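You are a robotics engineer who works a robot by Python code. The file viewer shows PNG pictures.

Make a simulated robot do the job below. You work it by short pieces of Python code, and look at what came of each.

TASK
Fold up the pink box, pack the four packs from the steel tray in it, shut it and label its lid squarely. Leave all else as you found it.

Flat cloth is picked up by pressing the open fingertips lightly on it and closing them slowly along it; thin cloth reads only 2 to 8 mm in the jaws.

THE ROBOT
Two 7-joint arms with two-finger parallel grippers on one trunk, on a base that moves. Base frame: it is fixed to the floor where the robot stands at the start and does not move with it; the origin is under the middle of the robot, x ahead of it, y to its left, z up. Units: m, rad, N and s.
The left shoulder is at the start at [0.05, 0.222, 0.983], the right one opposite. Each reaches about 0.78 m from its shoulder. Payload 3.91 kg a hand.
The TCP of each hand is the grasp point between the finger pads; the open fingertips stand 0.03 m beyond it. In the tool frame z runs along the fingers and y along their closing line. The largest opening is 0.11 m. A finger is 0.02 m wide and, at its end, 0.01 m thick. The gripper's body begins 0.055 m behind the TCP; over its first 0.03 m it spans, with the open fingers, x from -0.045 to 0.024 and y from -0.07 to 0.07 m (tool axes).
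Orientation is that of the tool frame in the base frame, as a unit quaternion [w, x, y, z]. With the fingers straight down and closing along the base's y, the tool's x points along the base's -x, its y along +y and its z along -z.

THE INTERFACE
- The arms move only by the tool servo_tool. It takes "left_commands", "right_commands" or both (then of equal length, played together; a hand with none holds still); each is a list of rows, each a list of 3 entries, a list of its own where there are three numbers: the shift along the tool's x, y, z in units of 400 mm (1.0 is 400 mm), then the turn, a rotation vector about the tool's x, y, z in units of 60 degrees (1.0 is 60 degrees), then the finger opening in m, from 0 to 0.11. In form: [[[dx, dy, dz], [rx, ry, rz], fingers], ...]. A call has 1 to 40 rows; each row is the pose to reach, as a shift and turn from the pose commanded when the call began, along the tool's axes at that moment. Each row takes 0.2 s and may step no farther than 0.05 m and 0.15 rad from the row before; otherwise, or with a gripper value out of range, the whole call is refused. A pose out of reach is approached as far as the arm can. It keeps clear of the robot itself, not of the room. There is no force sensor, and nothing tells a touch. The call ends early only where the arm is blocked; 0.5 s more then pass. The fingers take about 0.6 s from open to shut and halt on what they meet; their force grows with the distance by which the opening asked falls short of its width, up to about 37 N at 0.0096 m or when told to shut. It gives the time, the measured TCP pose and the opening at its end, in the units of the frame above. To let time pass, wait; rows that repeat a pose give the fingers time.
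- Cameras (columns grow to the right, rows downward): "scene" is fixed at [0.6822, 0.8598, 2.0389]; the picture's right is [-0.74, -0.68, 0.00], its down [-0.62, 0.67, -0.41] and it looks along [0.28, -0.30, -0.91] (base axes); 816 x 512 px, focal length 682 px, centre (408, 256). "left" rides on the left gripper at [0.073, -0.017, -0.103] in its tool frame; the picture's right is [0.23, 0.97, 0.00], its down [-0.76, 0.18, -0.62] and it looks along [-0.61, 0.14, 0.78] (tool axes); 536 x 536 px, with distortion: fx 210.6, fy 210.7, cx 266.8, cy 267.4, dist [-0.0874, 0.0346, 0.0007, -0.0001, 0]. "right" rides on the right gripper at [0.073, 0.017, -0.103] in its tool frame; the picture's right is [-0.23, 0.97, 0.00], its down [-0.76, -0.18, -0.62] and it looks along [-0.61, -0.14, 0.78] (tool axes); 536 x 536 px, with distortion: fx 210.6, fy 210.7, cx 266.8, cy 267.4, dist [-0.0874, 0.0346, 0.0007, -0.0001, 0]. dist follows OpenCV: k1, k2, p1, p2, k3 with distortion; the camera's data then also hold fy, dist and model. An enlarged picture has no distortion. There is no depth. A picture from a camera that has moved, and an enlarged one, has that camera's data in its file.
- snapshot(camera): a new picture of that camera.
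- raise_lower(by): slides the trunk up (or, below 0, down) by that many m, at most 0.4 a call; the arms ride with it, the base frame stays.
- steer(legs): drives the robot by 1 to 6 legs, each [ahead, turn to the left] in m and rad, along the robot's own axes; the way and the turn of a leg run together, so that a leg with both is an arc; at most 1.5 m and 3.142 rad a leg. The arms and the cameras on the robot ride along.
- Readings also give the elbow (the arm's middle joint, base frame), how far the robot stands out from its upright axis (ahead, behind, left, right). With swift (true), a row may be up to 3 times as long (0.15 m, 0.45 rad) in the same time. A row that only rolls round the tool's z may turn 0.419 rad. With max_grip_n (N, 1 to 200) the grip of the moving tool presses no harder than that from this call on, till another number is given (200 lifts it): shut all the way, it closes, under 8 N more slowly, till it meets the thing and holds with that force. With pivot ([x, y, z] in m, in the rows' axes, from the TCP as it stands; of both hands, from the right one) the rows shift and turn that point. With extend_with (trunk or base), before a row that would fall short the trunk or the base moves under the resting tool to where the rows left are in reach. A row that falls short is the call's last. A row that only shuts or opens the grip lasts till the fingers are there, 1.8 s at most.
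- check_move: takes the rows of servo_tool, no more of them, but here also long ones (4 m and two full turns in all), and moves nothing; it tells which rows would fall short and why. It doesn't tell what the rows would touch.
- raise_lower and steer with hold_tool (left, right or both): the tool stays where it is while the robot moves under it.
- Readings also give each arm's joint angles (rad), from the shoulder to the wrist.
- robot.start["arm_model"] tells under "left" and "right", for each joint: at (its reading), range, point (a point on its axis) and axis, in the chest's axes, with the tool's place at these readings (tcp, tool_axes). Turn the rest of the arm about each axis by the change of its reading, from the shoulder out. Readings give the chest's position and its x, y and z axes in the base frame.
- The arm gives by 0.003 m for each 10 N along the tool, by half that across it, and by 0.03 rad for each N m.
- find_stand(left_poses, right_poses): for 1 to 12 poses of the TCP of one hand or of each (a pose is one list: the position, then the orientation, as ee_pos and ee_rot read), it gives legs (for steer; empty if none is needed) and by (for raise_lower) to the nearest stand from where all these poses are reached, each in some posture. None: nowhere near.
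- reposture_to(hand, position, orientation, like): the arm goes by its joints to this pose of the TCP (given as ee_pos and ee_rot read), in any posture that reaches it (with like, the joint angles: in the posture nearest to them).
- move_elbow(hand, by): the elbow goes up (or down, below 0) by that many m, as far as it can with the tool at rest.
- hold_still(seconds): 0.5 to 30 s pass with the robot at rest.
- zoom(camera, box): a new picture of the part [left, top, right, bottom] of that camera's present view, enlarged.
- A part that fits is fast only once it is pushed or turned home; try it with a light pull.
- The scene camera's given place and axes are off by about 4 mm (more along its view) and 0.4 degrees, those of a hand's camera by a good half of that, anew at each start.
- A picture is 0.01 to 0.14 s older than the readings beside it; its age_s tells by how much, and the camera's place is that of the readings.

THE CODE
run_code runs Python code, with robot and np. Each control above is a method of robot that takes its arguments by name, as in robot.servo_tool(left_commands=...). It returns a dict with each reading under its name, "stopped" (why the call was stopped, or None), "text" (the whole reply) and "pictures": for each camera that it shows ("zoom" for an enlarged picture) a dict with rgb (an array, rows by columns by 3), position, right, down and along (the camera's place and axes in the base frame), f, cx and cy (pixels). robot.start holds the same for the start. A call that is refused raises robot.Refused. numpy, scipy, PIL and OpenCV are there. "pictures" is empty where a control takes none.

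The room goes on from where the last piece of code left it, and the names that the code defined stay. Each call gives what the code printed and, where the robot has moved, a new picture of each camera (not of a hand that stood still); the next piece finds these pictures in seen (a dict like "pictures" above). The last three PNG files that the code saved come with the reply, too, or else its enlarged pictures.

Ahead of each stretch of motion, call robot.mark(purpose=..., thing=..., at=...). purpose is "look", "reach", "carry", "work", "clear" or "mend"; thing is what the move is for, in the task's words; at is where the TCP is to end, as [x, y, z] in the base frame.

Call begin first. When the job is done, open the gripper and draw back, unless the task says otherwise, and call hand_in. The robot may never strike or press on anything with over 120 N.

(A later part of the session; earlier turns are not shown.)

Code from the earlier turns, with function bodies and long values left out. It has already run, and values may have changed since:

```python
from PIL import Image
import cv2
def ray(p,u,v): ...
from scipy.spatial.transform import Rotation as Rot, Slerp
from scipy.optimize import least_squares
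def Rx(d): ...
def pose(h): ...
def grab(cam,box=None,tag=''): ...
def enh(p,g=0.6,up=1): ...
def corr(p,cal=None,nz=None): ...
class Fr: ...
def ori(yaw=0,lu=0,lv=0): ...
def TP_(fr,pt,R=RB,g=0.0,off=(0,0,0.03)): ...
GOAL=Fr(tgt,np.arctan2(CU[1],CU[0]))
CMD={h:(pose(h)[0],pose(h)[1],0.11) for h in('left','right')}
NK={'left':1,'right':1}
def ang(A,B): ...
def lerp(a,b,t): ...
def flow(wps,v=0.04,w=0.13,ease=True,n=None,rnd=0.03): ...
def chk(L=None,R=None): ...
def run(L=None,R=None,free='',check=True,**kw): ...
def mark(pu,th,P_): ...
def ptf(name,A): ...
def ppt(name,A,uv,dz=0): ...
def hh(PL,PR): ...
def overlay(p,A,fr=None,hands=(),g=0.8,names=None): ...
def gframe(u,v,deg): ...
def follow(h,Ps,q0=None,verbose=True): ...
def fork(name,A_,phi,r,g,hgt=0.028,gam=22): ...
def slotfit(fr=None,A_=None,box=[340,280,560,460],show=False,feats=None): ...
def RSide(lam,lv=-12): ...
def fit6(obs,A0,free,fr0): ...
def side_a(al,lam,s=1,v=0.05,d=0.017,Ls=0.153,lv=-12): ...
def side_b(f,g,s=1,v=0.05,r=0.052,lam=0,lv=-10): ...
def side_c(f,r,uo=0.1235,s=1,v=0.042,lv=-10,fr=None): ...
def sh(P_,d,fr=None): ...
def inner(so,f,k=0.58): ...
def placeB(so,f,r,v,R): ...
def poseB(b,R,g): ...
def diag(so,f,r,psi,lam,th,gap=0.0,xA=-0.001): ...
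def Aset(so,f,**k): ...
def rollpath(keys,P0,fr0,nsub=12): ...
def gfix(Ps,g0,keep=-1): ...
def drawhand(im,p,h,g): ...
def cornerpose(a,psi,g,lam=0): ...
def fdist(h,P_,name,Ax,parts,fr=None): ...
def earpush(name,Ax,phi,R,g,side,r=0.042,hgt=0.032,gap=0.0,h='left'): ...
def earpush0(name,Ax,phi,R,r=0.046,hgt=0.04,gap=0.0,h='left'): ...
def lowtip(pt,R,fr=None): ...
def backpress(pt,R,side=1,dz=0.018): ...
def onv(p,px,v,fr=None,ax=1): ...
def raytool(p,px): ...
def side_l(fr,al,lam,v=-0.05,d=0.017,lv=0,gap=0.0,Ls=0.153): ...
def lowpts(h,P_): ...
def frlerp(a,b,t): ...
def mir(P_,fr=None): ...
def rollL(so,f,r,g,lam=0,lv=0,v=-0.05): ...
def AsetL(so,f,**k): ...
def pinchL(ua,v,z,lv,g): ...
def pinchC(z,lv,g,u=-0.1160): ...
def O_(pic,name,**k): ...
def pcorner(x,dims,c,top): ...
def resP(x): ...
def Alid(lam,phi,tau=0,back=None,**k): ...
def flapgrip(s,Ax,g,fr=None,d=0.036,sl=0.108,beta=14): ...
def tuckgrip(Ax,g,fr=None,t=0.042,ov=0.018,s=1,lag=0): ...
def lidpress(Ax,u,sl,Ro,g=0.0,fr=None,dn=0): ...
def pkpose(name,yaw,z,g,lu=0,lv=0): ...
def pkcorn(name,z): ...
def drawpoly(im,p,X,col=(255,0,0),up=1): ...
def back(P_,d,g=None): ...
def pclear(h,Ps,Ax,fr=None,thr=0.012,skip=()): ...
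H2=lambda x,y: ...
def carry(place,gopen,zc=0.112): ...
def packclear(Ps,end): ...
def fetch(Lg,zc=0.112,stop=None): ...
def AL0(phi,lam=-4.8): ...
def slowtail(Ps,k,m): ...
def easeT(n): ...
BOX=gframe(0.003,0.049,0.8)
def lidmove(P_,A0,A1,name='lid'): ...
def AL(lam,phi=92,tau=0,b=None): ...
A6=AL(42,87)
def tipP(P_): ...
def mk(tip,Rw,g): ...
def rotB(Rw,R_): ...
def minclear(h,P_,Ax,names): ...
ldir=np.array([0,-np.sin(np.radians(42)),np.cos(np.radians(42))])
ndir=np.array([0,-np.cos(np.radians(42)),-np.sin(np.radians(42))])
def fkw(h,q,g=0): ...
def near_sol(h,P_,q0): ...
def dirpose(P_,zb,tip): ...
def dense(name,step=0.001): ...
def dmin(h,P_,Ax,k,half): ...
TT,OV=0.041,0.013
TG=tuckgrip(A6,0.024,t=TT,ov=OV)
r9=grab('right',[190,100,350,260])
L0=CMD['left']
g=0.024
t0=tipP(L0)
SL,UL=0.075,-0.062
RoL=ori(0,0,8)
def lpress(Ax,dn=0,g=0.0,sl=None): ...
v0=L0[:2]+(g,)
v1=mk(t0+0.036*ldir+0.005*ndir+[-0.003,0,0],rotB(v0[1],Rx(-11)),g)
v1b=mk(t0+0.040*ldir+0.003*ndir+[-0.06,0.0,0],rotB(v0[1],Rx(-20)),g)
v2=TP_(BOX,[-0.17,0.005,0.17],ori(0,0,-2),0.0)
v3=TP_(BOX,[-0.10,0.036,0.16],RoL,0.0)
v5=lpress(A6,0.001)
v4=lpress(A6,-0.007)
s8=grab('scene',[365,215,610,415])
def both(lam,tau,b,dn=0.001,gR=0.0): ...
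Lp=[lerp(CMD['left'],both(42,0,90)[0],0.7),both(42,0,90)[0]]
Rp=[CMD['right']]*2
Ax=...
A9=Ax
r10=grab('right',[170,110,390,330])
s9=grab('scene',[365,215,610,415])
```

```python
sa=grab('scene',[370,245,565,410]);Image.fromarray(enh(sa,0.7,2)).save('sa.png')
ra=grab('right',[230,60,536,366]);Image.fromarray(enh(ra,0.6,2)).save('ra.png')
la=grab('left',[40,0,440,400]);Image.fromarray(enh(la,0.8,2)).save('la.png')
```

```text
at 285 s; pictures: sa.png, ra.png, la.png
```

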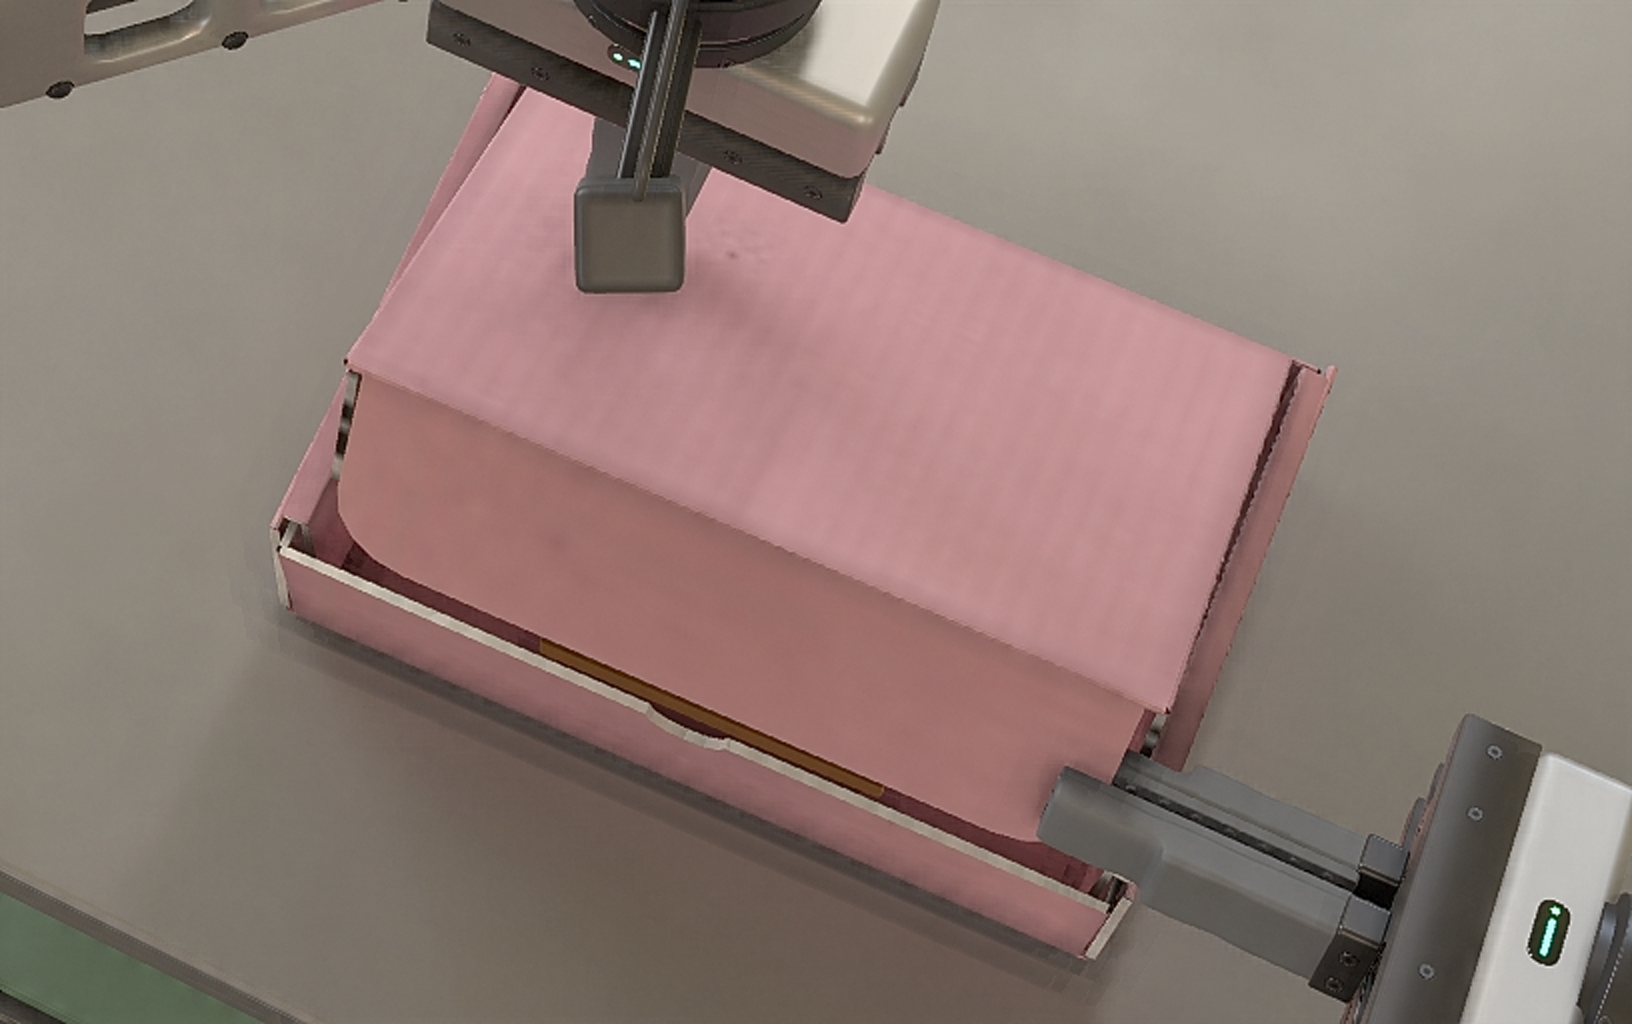

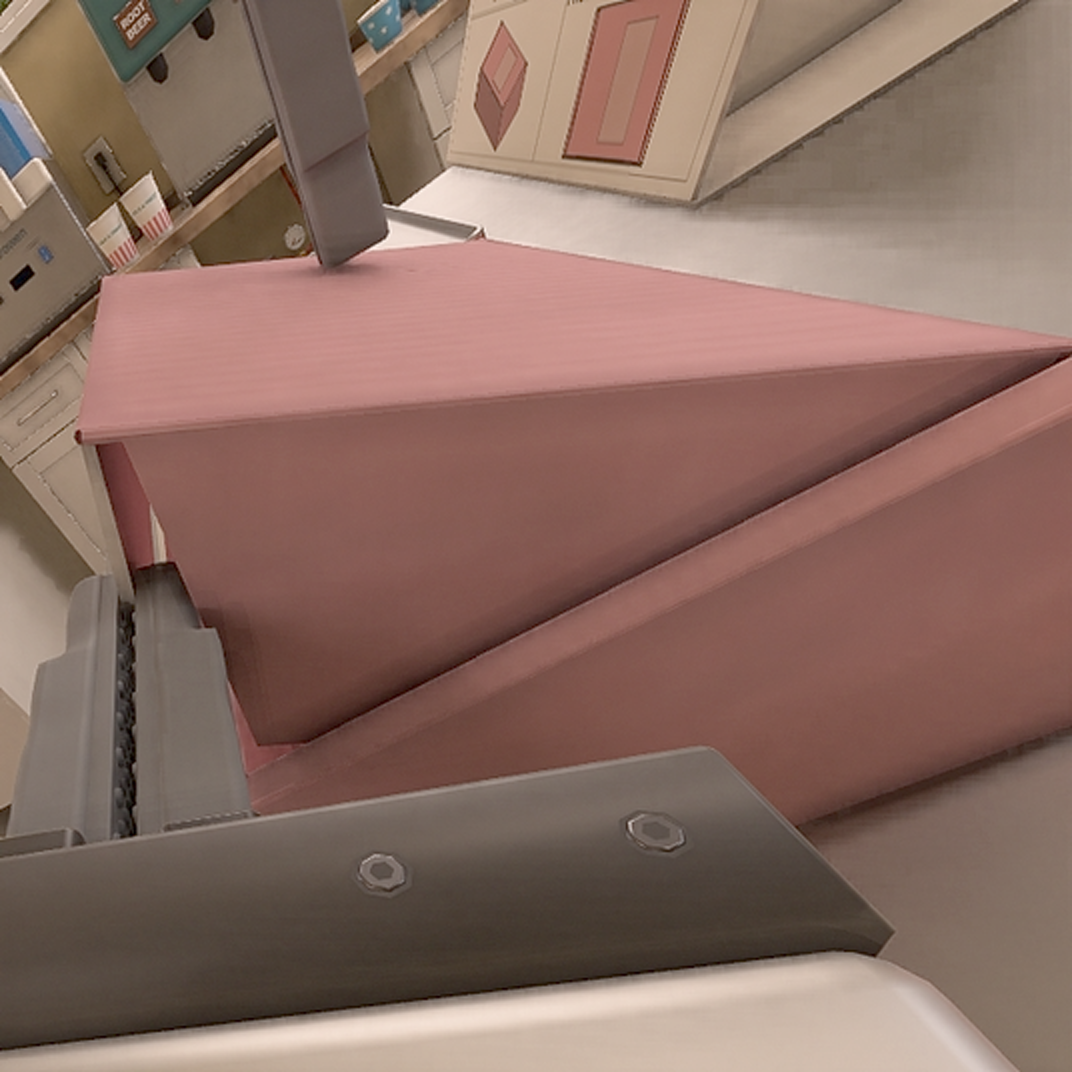

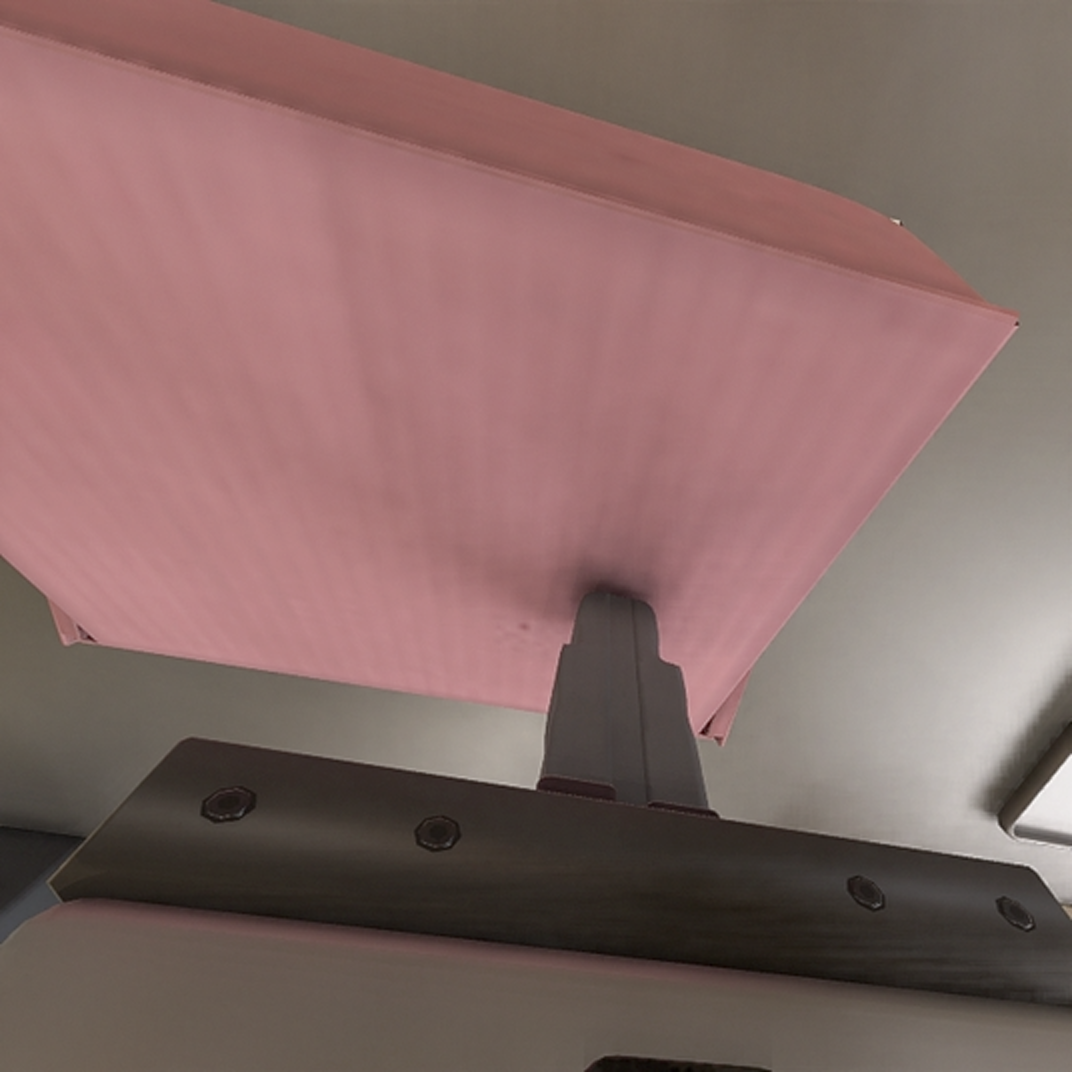

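```python
def fitL(obs,lines,A0,free,fr0,flat=True):
    cs={id(o[3]):corr(o[3]) for o in obs+lines}
    def un(x):
        f=Fr(fr0.o,fr0.th);f.o=fr0.o+x[:3];f.R=fr0.R@Rot.from_rotvec(x[3:6]).as_matrix();f.th=np.arctan2(f.R[1,0],f.R[0,0]);Ax=dict(A0);Ax.update(zip(free,x[6:]));return f,Ax
    def res(x):
        f,Ax=un(x);r=[]
        for name,uv,dz,p,px in obs:
            X=f.w(ppt(name,Ax,uv,dz));o,d=ray(cs[id(p)],*px);r+=list(((X-o)-d*((X-o)@d))*1000)
        for name,uv2,dz,p,px in lines:
            X=f.w(ppt(name,Ax,uv2,dz));o,d=ray(cs[id(p)],*px);n=np.cross(X[1]-X[0],d);r.append((X[0]-o)@n/np.linalg.norm(n)*1000)
        w=300 if flat else 10
        return np.array(r+[(x[6+i]-A0.get(k,0))*0.01 for i,k in enumerate(free)]+[x[0]*50,x[1]*50,x[2]*(2000 if flat else 50),x[3]*w,x[4]*w,x[5]*10])
    s=least_squares(res,[0]*6+[A0.get(k,0) for k in free],x_scale=[.001]*3+[.01]*3+[1]*len(free),loss='soft_l1')
    f,Ax=un(s.x);n=3*len(obs);print('res',np.linalg.norm(s.fun[:n].reshape(-1,3),axis=1).round(1),s.fun[n:n+len(lines)].round(1))
    print('GOAL',(GOAL.l(f.o)*1000).round(1),'yaw',round(np.degrees((f.th-GOAL.th+np.pi)%(2*np.pi)-np.pi),1),'roll',np.degrees(np.arcsin(f.R[2,0])).round(1),'pitch',np.degrees(np.arcsin(f.R[2,1])).round(1),{k:round(float(Ax[k]),1) for k in free})
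    return f,Ax
obs=[('front',(-0.116,-0.1505),0,sa,H2(283,548)),('front',(0.116,-0.1505),0,sa,H2(1107,910)),('soL',(-0.193,-0.078),0,sa,H2(275,526)),('soR',(0.193,-0.078),0,sa,H2(1131,890)),
('soL',(-0.119,-0.078),0,sa,H2(286,605)),('soR',(0.119,-0.078),0,sa,H2(1089,958)),('soR',(0.193,0.078),0,sa,H2(1331,371)),('lid',(-0.108,0.2995),0,sa,H2(346,362)),('lid',(0.108,0.2995),0,sa,H2(1168,712)),('lid',(0.108,0.15),0,sa,H2(1296,363)),
('lid',(-0.108,0.2995),0,la,H2(1016,323)),('soL',(-0.193,0.078),0,la,H2(721,742)),('soR',(0.193,0.078),0,la,H2(67,642)),('front',(-0.116,-0.1505),0,la,H2(898,221)),
('lid',(0.108,0.2995),0,ra,H2(80,438)),('lid',(-0.108,0.2995),0,ra,H2(103,280)),('soL',(-0.193,0.078),0,ra,H2(482,235))]
E2=[(-0.08,0.367),(0.08,0.367)]
lines=[('tuck',E2,-0.0015,sa,H2(*p)) for p in((430,592),(700,711),(960,826))]+[('tuck',E2,-0.0015,la,H2(*p)) for p in((215,0),(520,94),(820,189))]
for flat in(True,False):
    f,Ax=fitL(obs,lines,A9,['front','back','lid','tuck'],BOX,flat)
    e=ppt('tuck',Ax,(0,0.367),-0.0015);h_=ppt('lid',Ax,(0,0.15));w_=ppt('front',Ax,(0,-0.1505),0.0015)
    print('edge',(e*1000).round(1),'wall',(w_*1000).round(1),'radius',np.linalg.norm(e-h_)*1000,np.linalg.norm(w_-h_)*1000)
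    pr,Rr=pose('right');print('hand tip in tuck',((f.l(pr+Rr[:,2]*.03)-ptf('tuck',Ax)[1])@ptf('tuck',Ax)[0]*1000).round(1),np.degrees(ang(Rr,tuckgrip(Ax,0,f)[1])).round(1))
    if flat: f9,A9f=f,Ax
```

```text
res [1.6 0.6 0.3 1.9 1.3 0.9 1.3 0.2 0.1 2.7 1.6 1.5 2.  0.3 1.3 1.6 2. ] [ 0.9  1.3  1.9 -0.5 -0.7 -1.3]
GOAL [ 1.2 54.3  0.2] yaw 2.0 roll -0.1 pitch 0.0 {'front': 85.5, 'back': 92.9, 'lid': 55.4, 'tuck': 99.4}
edge [  0.  -80.8  90.6] wall [  0.  -81.2  74.4] radius 155.054777235895 154.5783524469389
hand tip in tuck [ 90.5 342.3   2.5] 0.8
res [1.5 0.7 0.4 2.2 1.1 0.8 1.3 0.  0.3 2.1 1.7 1.7 2.6 0.1 1.3 1.4 1. ] [ 1.   1.4  1.9 -0.5 -0.7 -1.4]
GOAL [ 1.2 54.3  0.9] yaw 1.9 roll -0.2 pitch 0.3 {'front': 85.7, 'back': 92.3, 'lid': 56.1, 'tuck': 99.1}
edge [  0.  -80.5  90.4] wall [  0.  -81.   74.4] radius 155.42164278089118 155.05093815335977
hand tip in tuck [ 90.4 342.3   2.5] 0.8
at 285 s; pictures: none, as the robot has not moved
```

```python
BOX=gframe(0.0012,0.0543,2.0)
def AB(lam,tau,b): return Alid(lam,88,tau,back=b,front=85.5)
Ac=AB(58.3,99.3,92.5);GL1,GR1=CMD['left'],CMD['right']
def step(Ax,dn):
    n=BOX.R@ptf('lid',Ax)[0][:,2];a=lidmove(GL1,Ac,Ax);ct=a[0]+a[1]@[0.009,0,0.0295]+n*dn
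    return (ct-GL1[1]@[0.009,0,0.0295],GL1[1],0.0),lidmove(GR1,Ac,Ax,'tuck')
Lp=[];Rp=[]
for dn in(0.0025,0.005): a,b_=step(Ac,dn);Lp.append(a);Rp.append(b_)
for t in easeT(5):
    Ax=AB(58.3+3.7*t,99.3+2.0*t,92.5-5.5*t);a,b_=step(Ax,0.005);Lp.append(a);Rp.append(b_)
print((ppt('tuck',Ax,(0,0.367),-0.0015)*1000).round(1),((Lp[1][0]-GL1[0])@BOX.R*1000).round(1))
mark('work','tuck of the lid',Rp[-1])
r=run(Lp,Rp,max_grip_n=200);A10=Ax
sa2=grab('scene',[370,245,565,410]);Image.fromarray(enh(sa2,0.7,2)).save('sa.png')
ra2=grab('right',[230,60,536,366]);Image.fromarray(enh(ra2,0.6,2)).save('ra.png')
la2=grab('left',[40,0,440,400]);Image.fromarray(enh(la2,0.8,2)).save('la.png')
```

```text
[  0.  -72.   79.9] [ 0.  -2.6 -4.3]
check: 7 rows; every row is in reach
t 286.7 stopped None ["left joints allow a turn about the tool's z of: [3.84, -2.443]", "right joints allow a turn about the tool's z of: [5.061, -1.92]"]
left tip [-59.6  25.4 106.9] err [ 0.2 -0.3  4.2] [-0.  1.  0.] g 0.0 q [ 1.86  0.1  -2.01  0.95  2.14 -1.53  0.74]
right tip [ 91.4 -63.8 102.7] err [ 1.  -1.7 -0.3] [-4. -3. 12.] g 0.0019 q [ 1.21  0.98 -1.66  1.54  0.04  1.02 -1.74]
at 287 s; pictures: scene, right, left, sa.png, ra.png, la.png
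```

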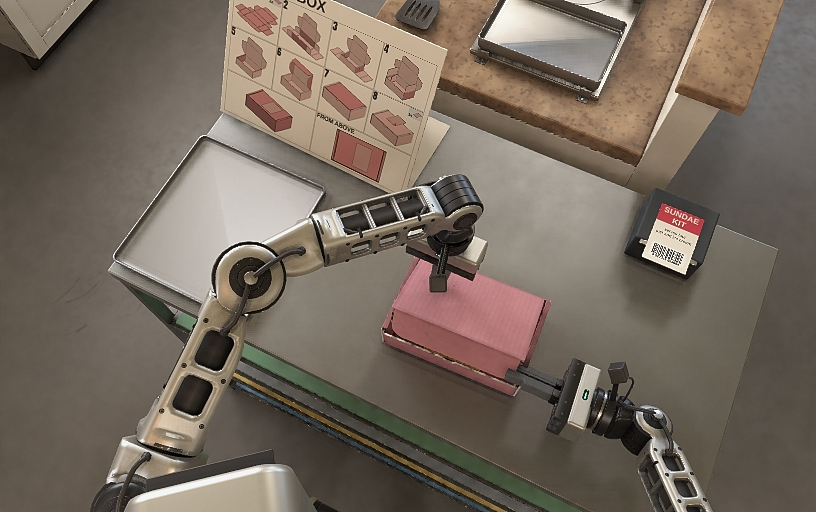

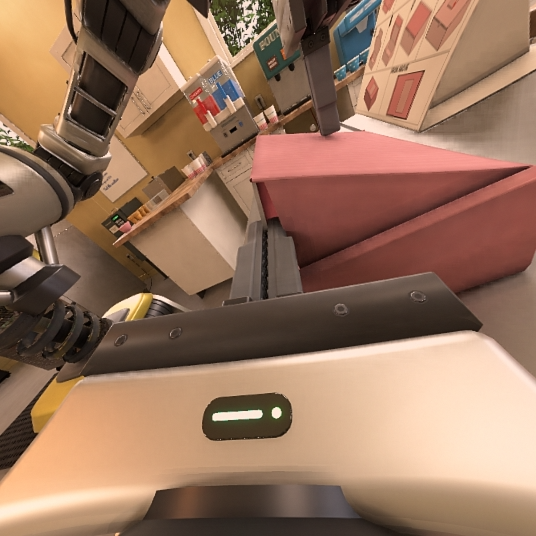

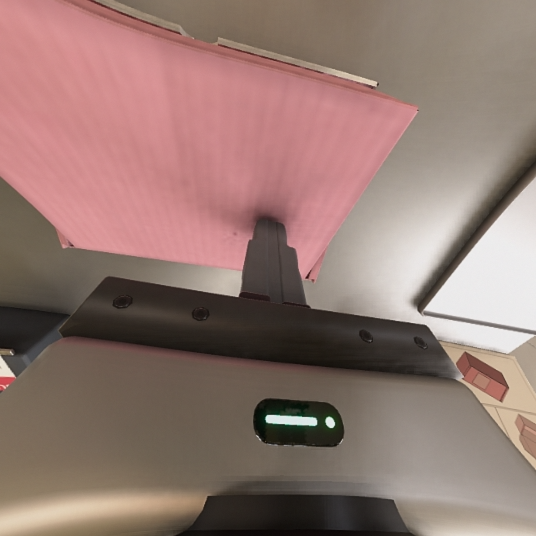

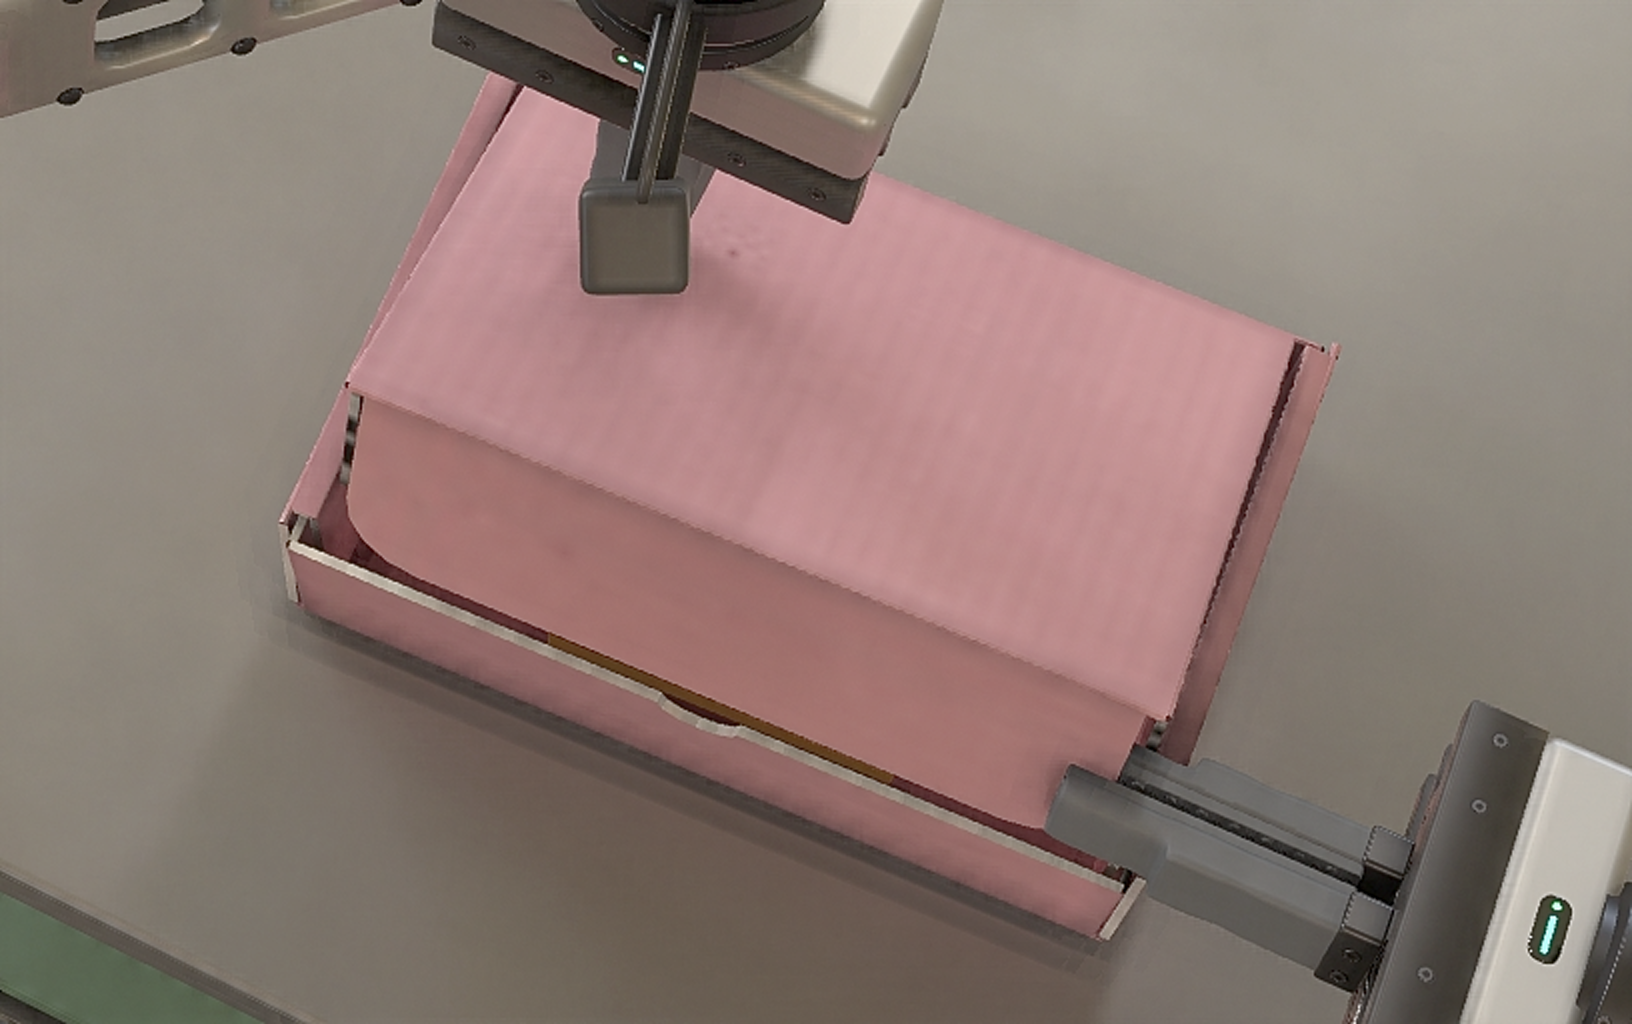

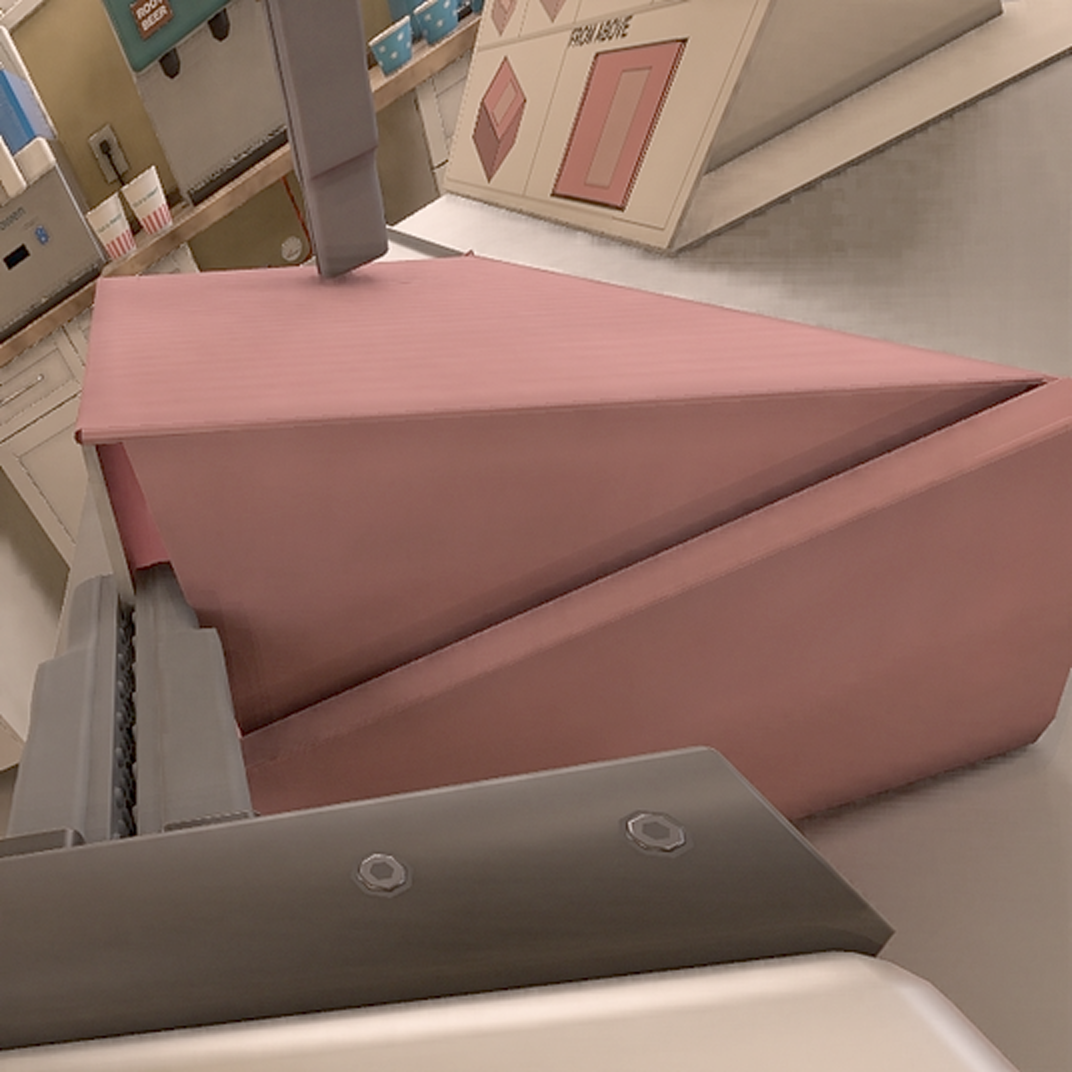

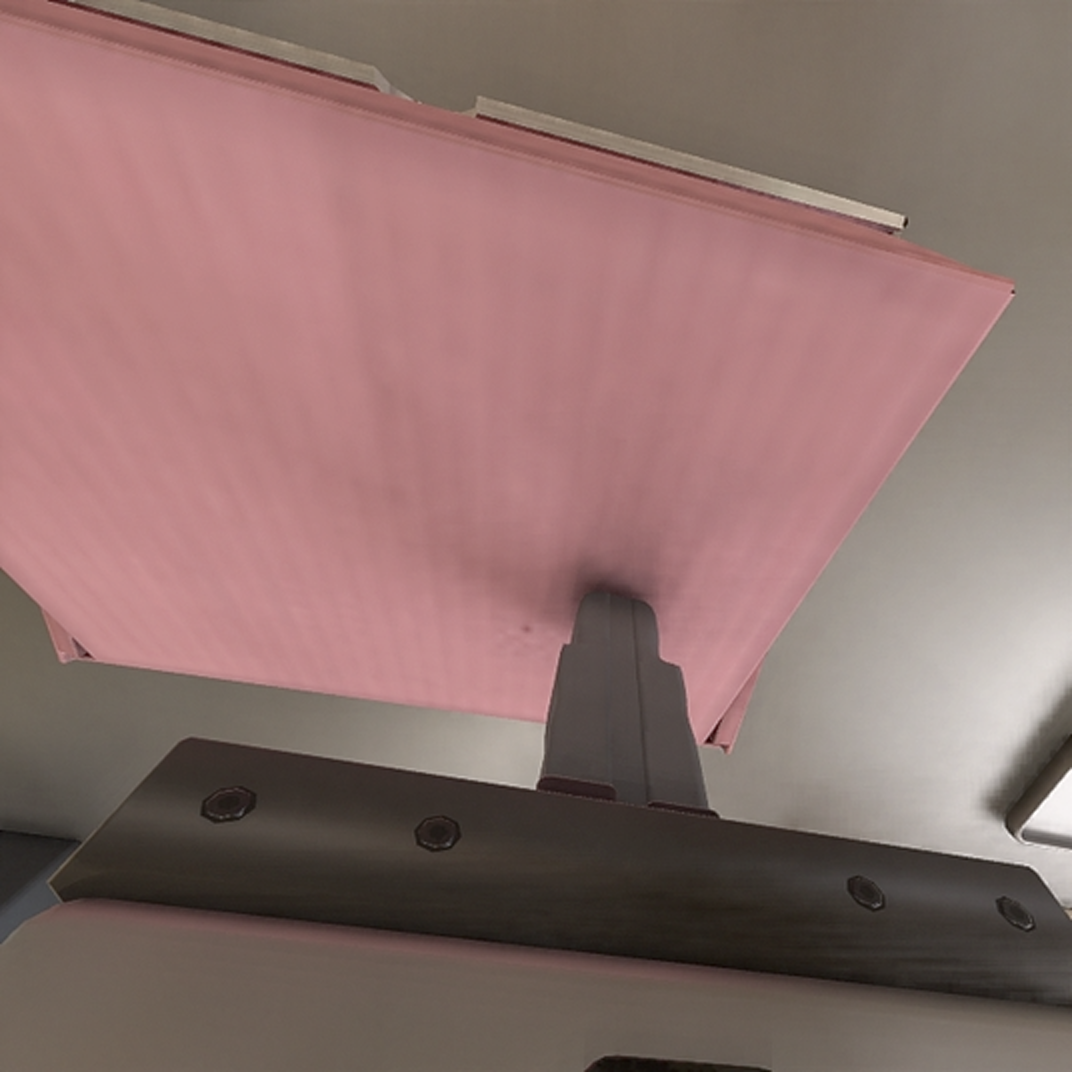

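```python
Lp=[];Rp=[]
for t in easeT(4):
    Ax=AB(62+4.6*t,101.3,87);a,b_=step(Ax,0.005-0.001*t);Lp.append(a);Rp.append(b_)
print((ppt('tuck',Ax,(0,0.367),-0.0015)*1000).round(1))
mark('work','tuck of the lid',Rp[-1])
r=run(Lp,Rp,max_grip_n=200);A11=Ax
sa3=grab('scene',[370,245,565,410]);Image.fromarray(enh(sa3,0.7,2)).save('sa.png')
ra3=grab('right',[230,60,536,366]);Image.fromarray(enh(ra3,0.6,2)).save('ra.png')
la3=grab('left',[40,0,440,400]);Image.fromarray(enh(la3,0.8,2)).save('la.png')
```

```text
[  0.  -72.   67.6]
check: 4 rows; every row is in reach
t 287.8 stopped None ["left joints allow a turn about the tool's z of: [3.84, -2.443]", "right joints allow a turn about the tool's z of: [5.236, -1.92]"]
left tip [-60.   22.6 101.9] err [-0.2 -1.3  3.5] [-1. -2. -2.] g 0.0 q [ 1.86  0.11 -2.01  0.97  2.14 -1.52  0.75]
right tip [ 91.6 -66.   91.8] err [ 1.2 -2.1  0.3] [-5. -3.  8.] g 0.002 q [ 1.17  0.97 -1.63  1.53  0.04  1.03 -1.83]
at 288 s; pictures: scene, right, left, sa.png, ra.png, la.png
```

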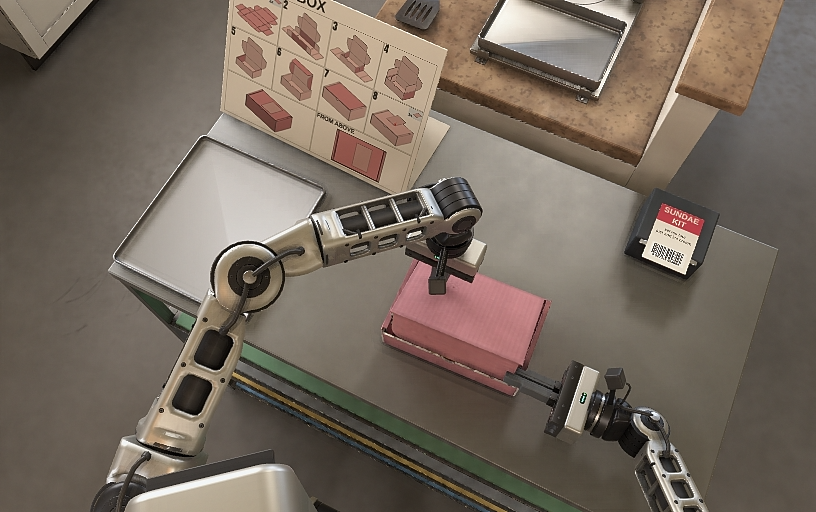

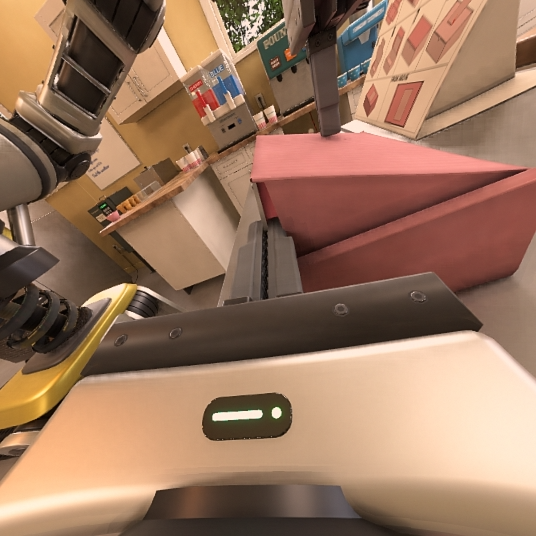

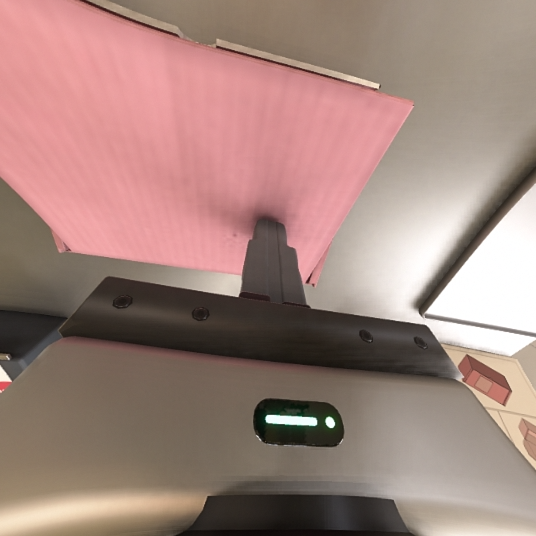

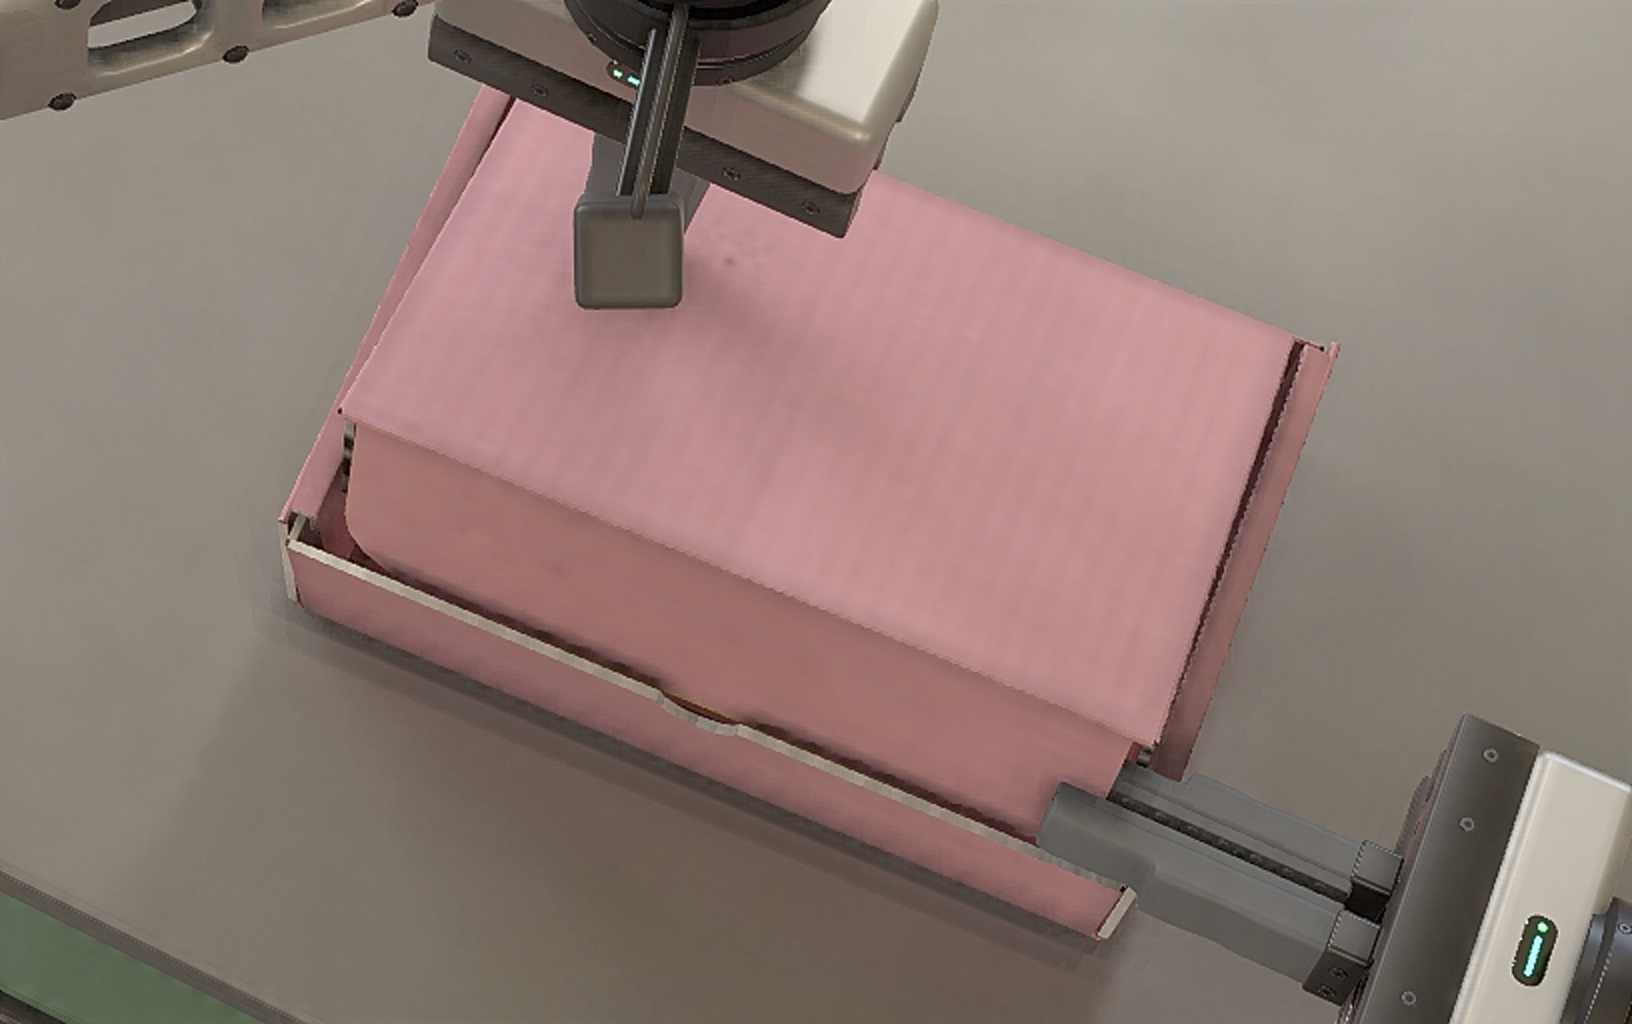

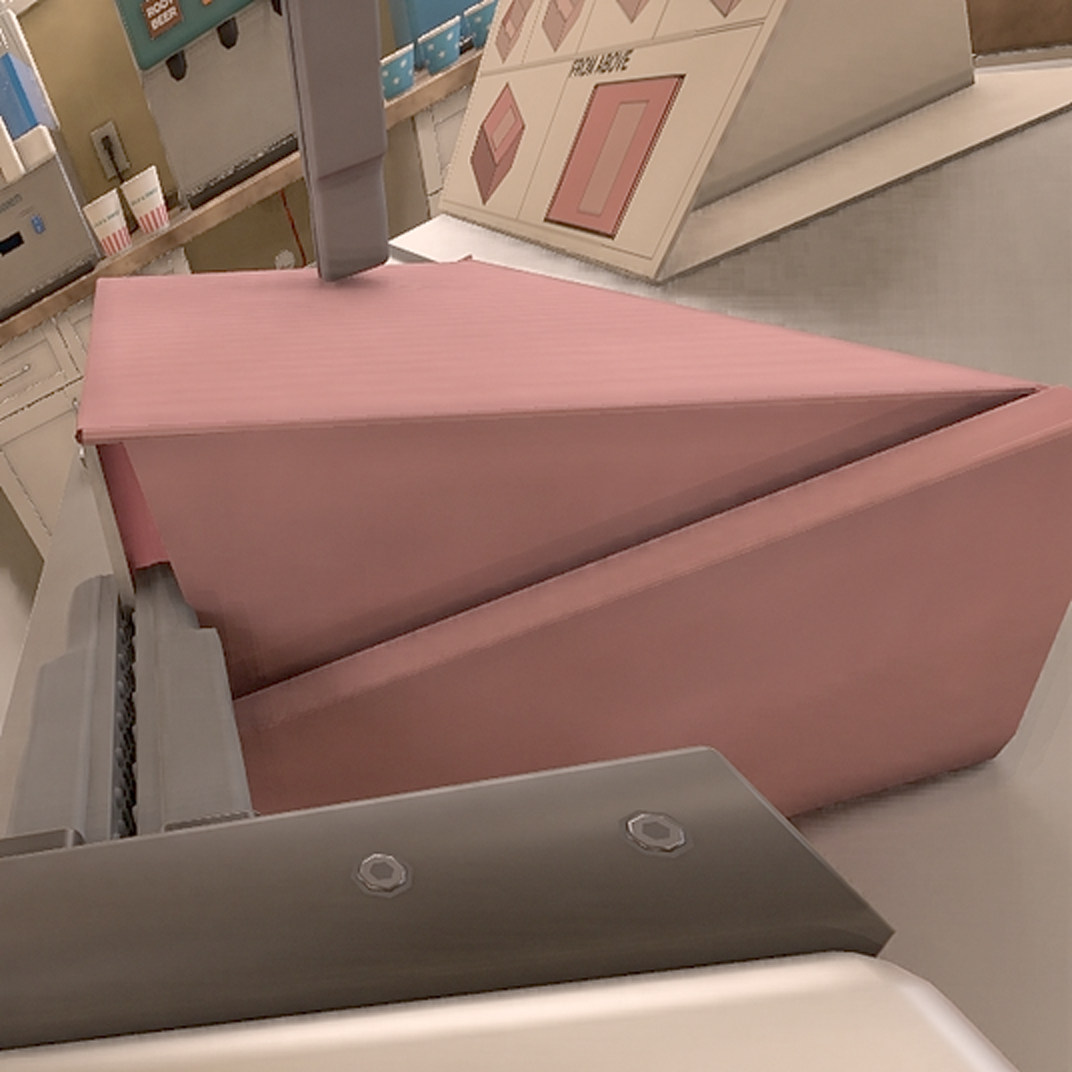

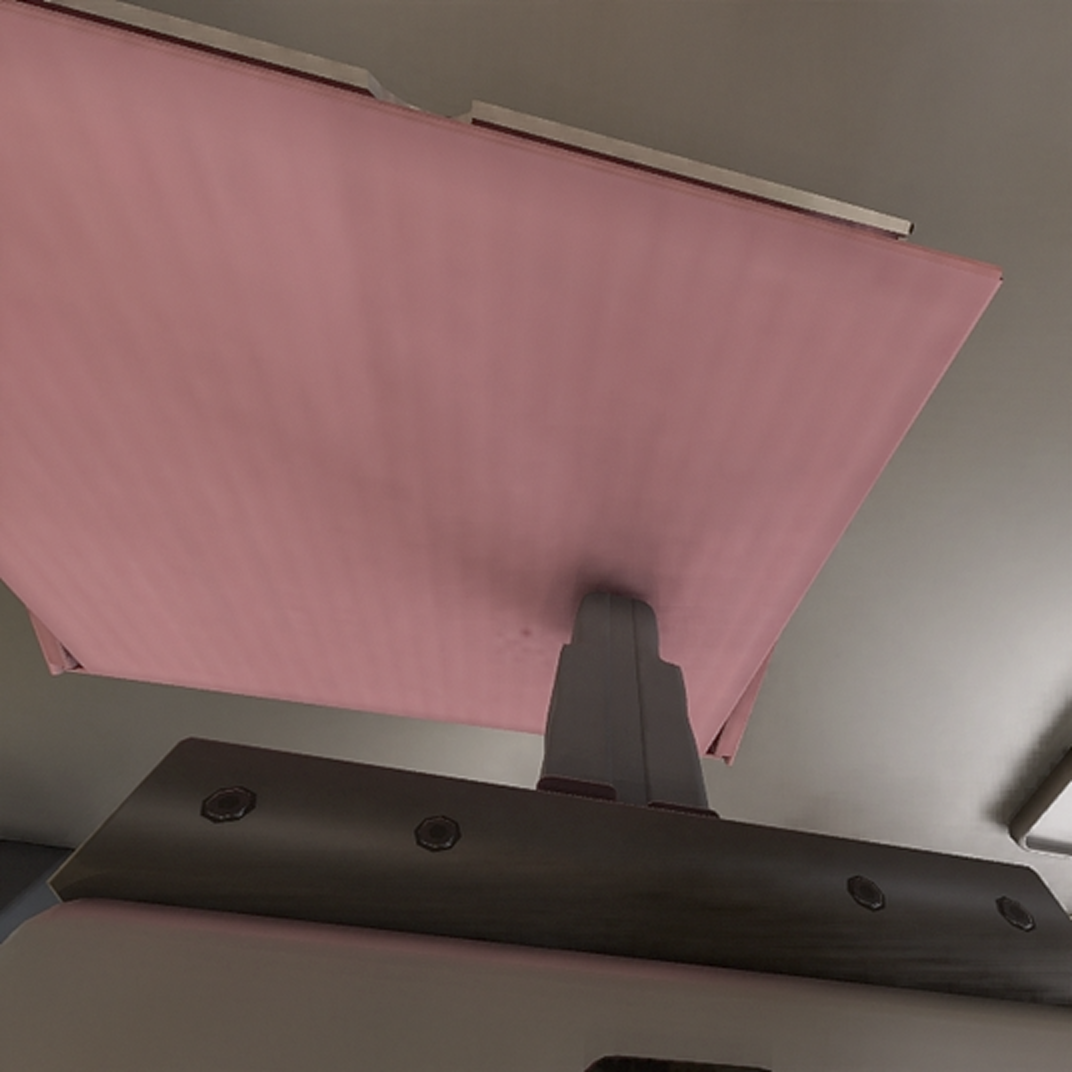

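```python
R0=CMD['right'];ny=-R0[1][:,1]   # toward the tuck's outer side
print(np.round(BOX.R.T@ny,2))
o1=(R0[0]+ny*0.004+[0,0,0.001],R0[1],0.008)
o2=(o1[0]-R0[1][:,2]*0.018+[0,0,0.001],R0[1],0.008);o3=(o1[0]-R0[1][:,2]*0.045+[0,0,0.004],R0[1],0.008)
Rp=[o1,o1,lerp(o1,o2,0.4),o2,lerp(o2,o3,0.65),o3]
mark('clear','tuck of the lid',o3)
r=run(None,Rp,free='r',max_grip_n=200)
sa4=grab('scene',[370,245,565,410]);Image.fromarray(enh(sa4,0.7,2)).save('sa.png')
ra4=grab('right',[200,60,506,366]);Image.fromarray(enh(ra4,0.6,2)).save('ra.png')
```

```text
[-0.02 -0.98  0.2 ]
check: 6 rows; every row is in reach
t 289.4 stopped None ["right joints allow a turn about the tool's z of: [5.236, -1.92]"]
left tip [-58.8  22.9 100.1] err [ 1.  -0.9  1.7] [-2. -0. -2.] g 0.0 q [ 1.85  0.11 -2.02  0.97  2.14 -1.51  0.75]
right tip [134.9 -68.8  97.9] err [-0.3 -0.3  0.6] [3. 2. 0.] g 0.0076 q [ 1.16  1.05 -1.61  1.5   0.02  1.13 -1.82]
at 289 s; pictures: scene, right, sa.png, ra.png
```

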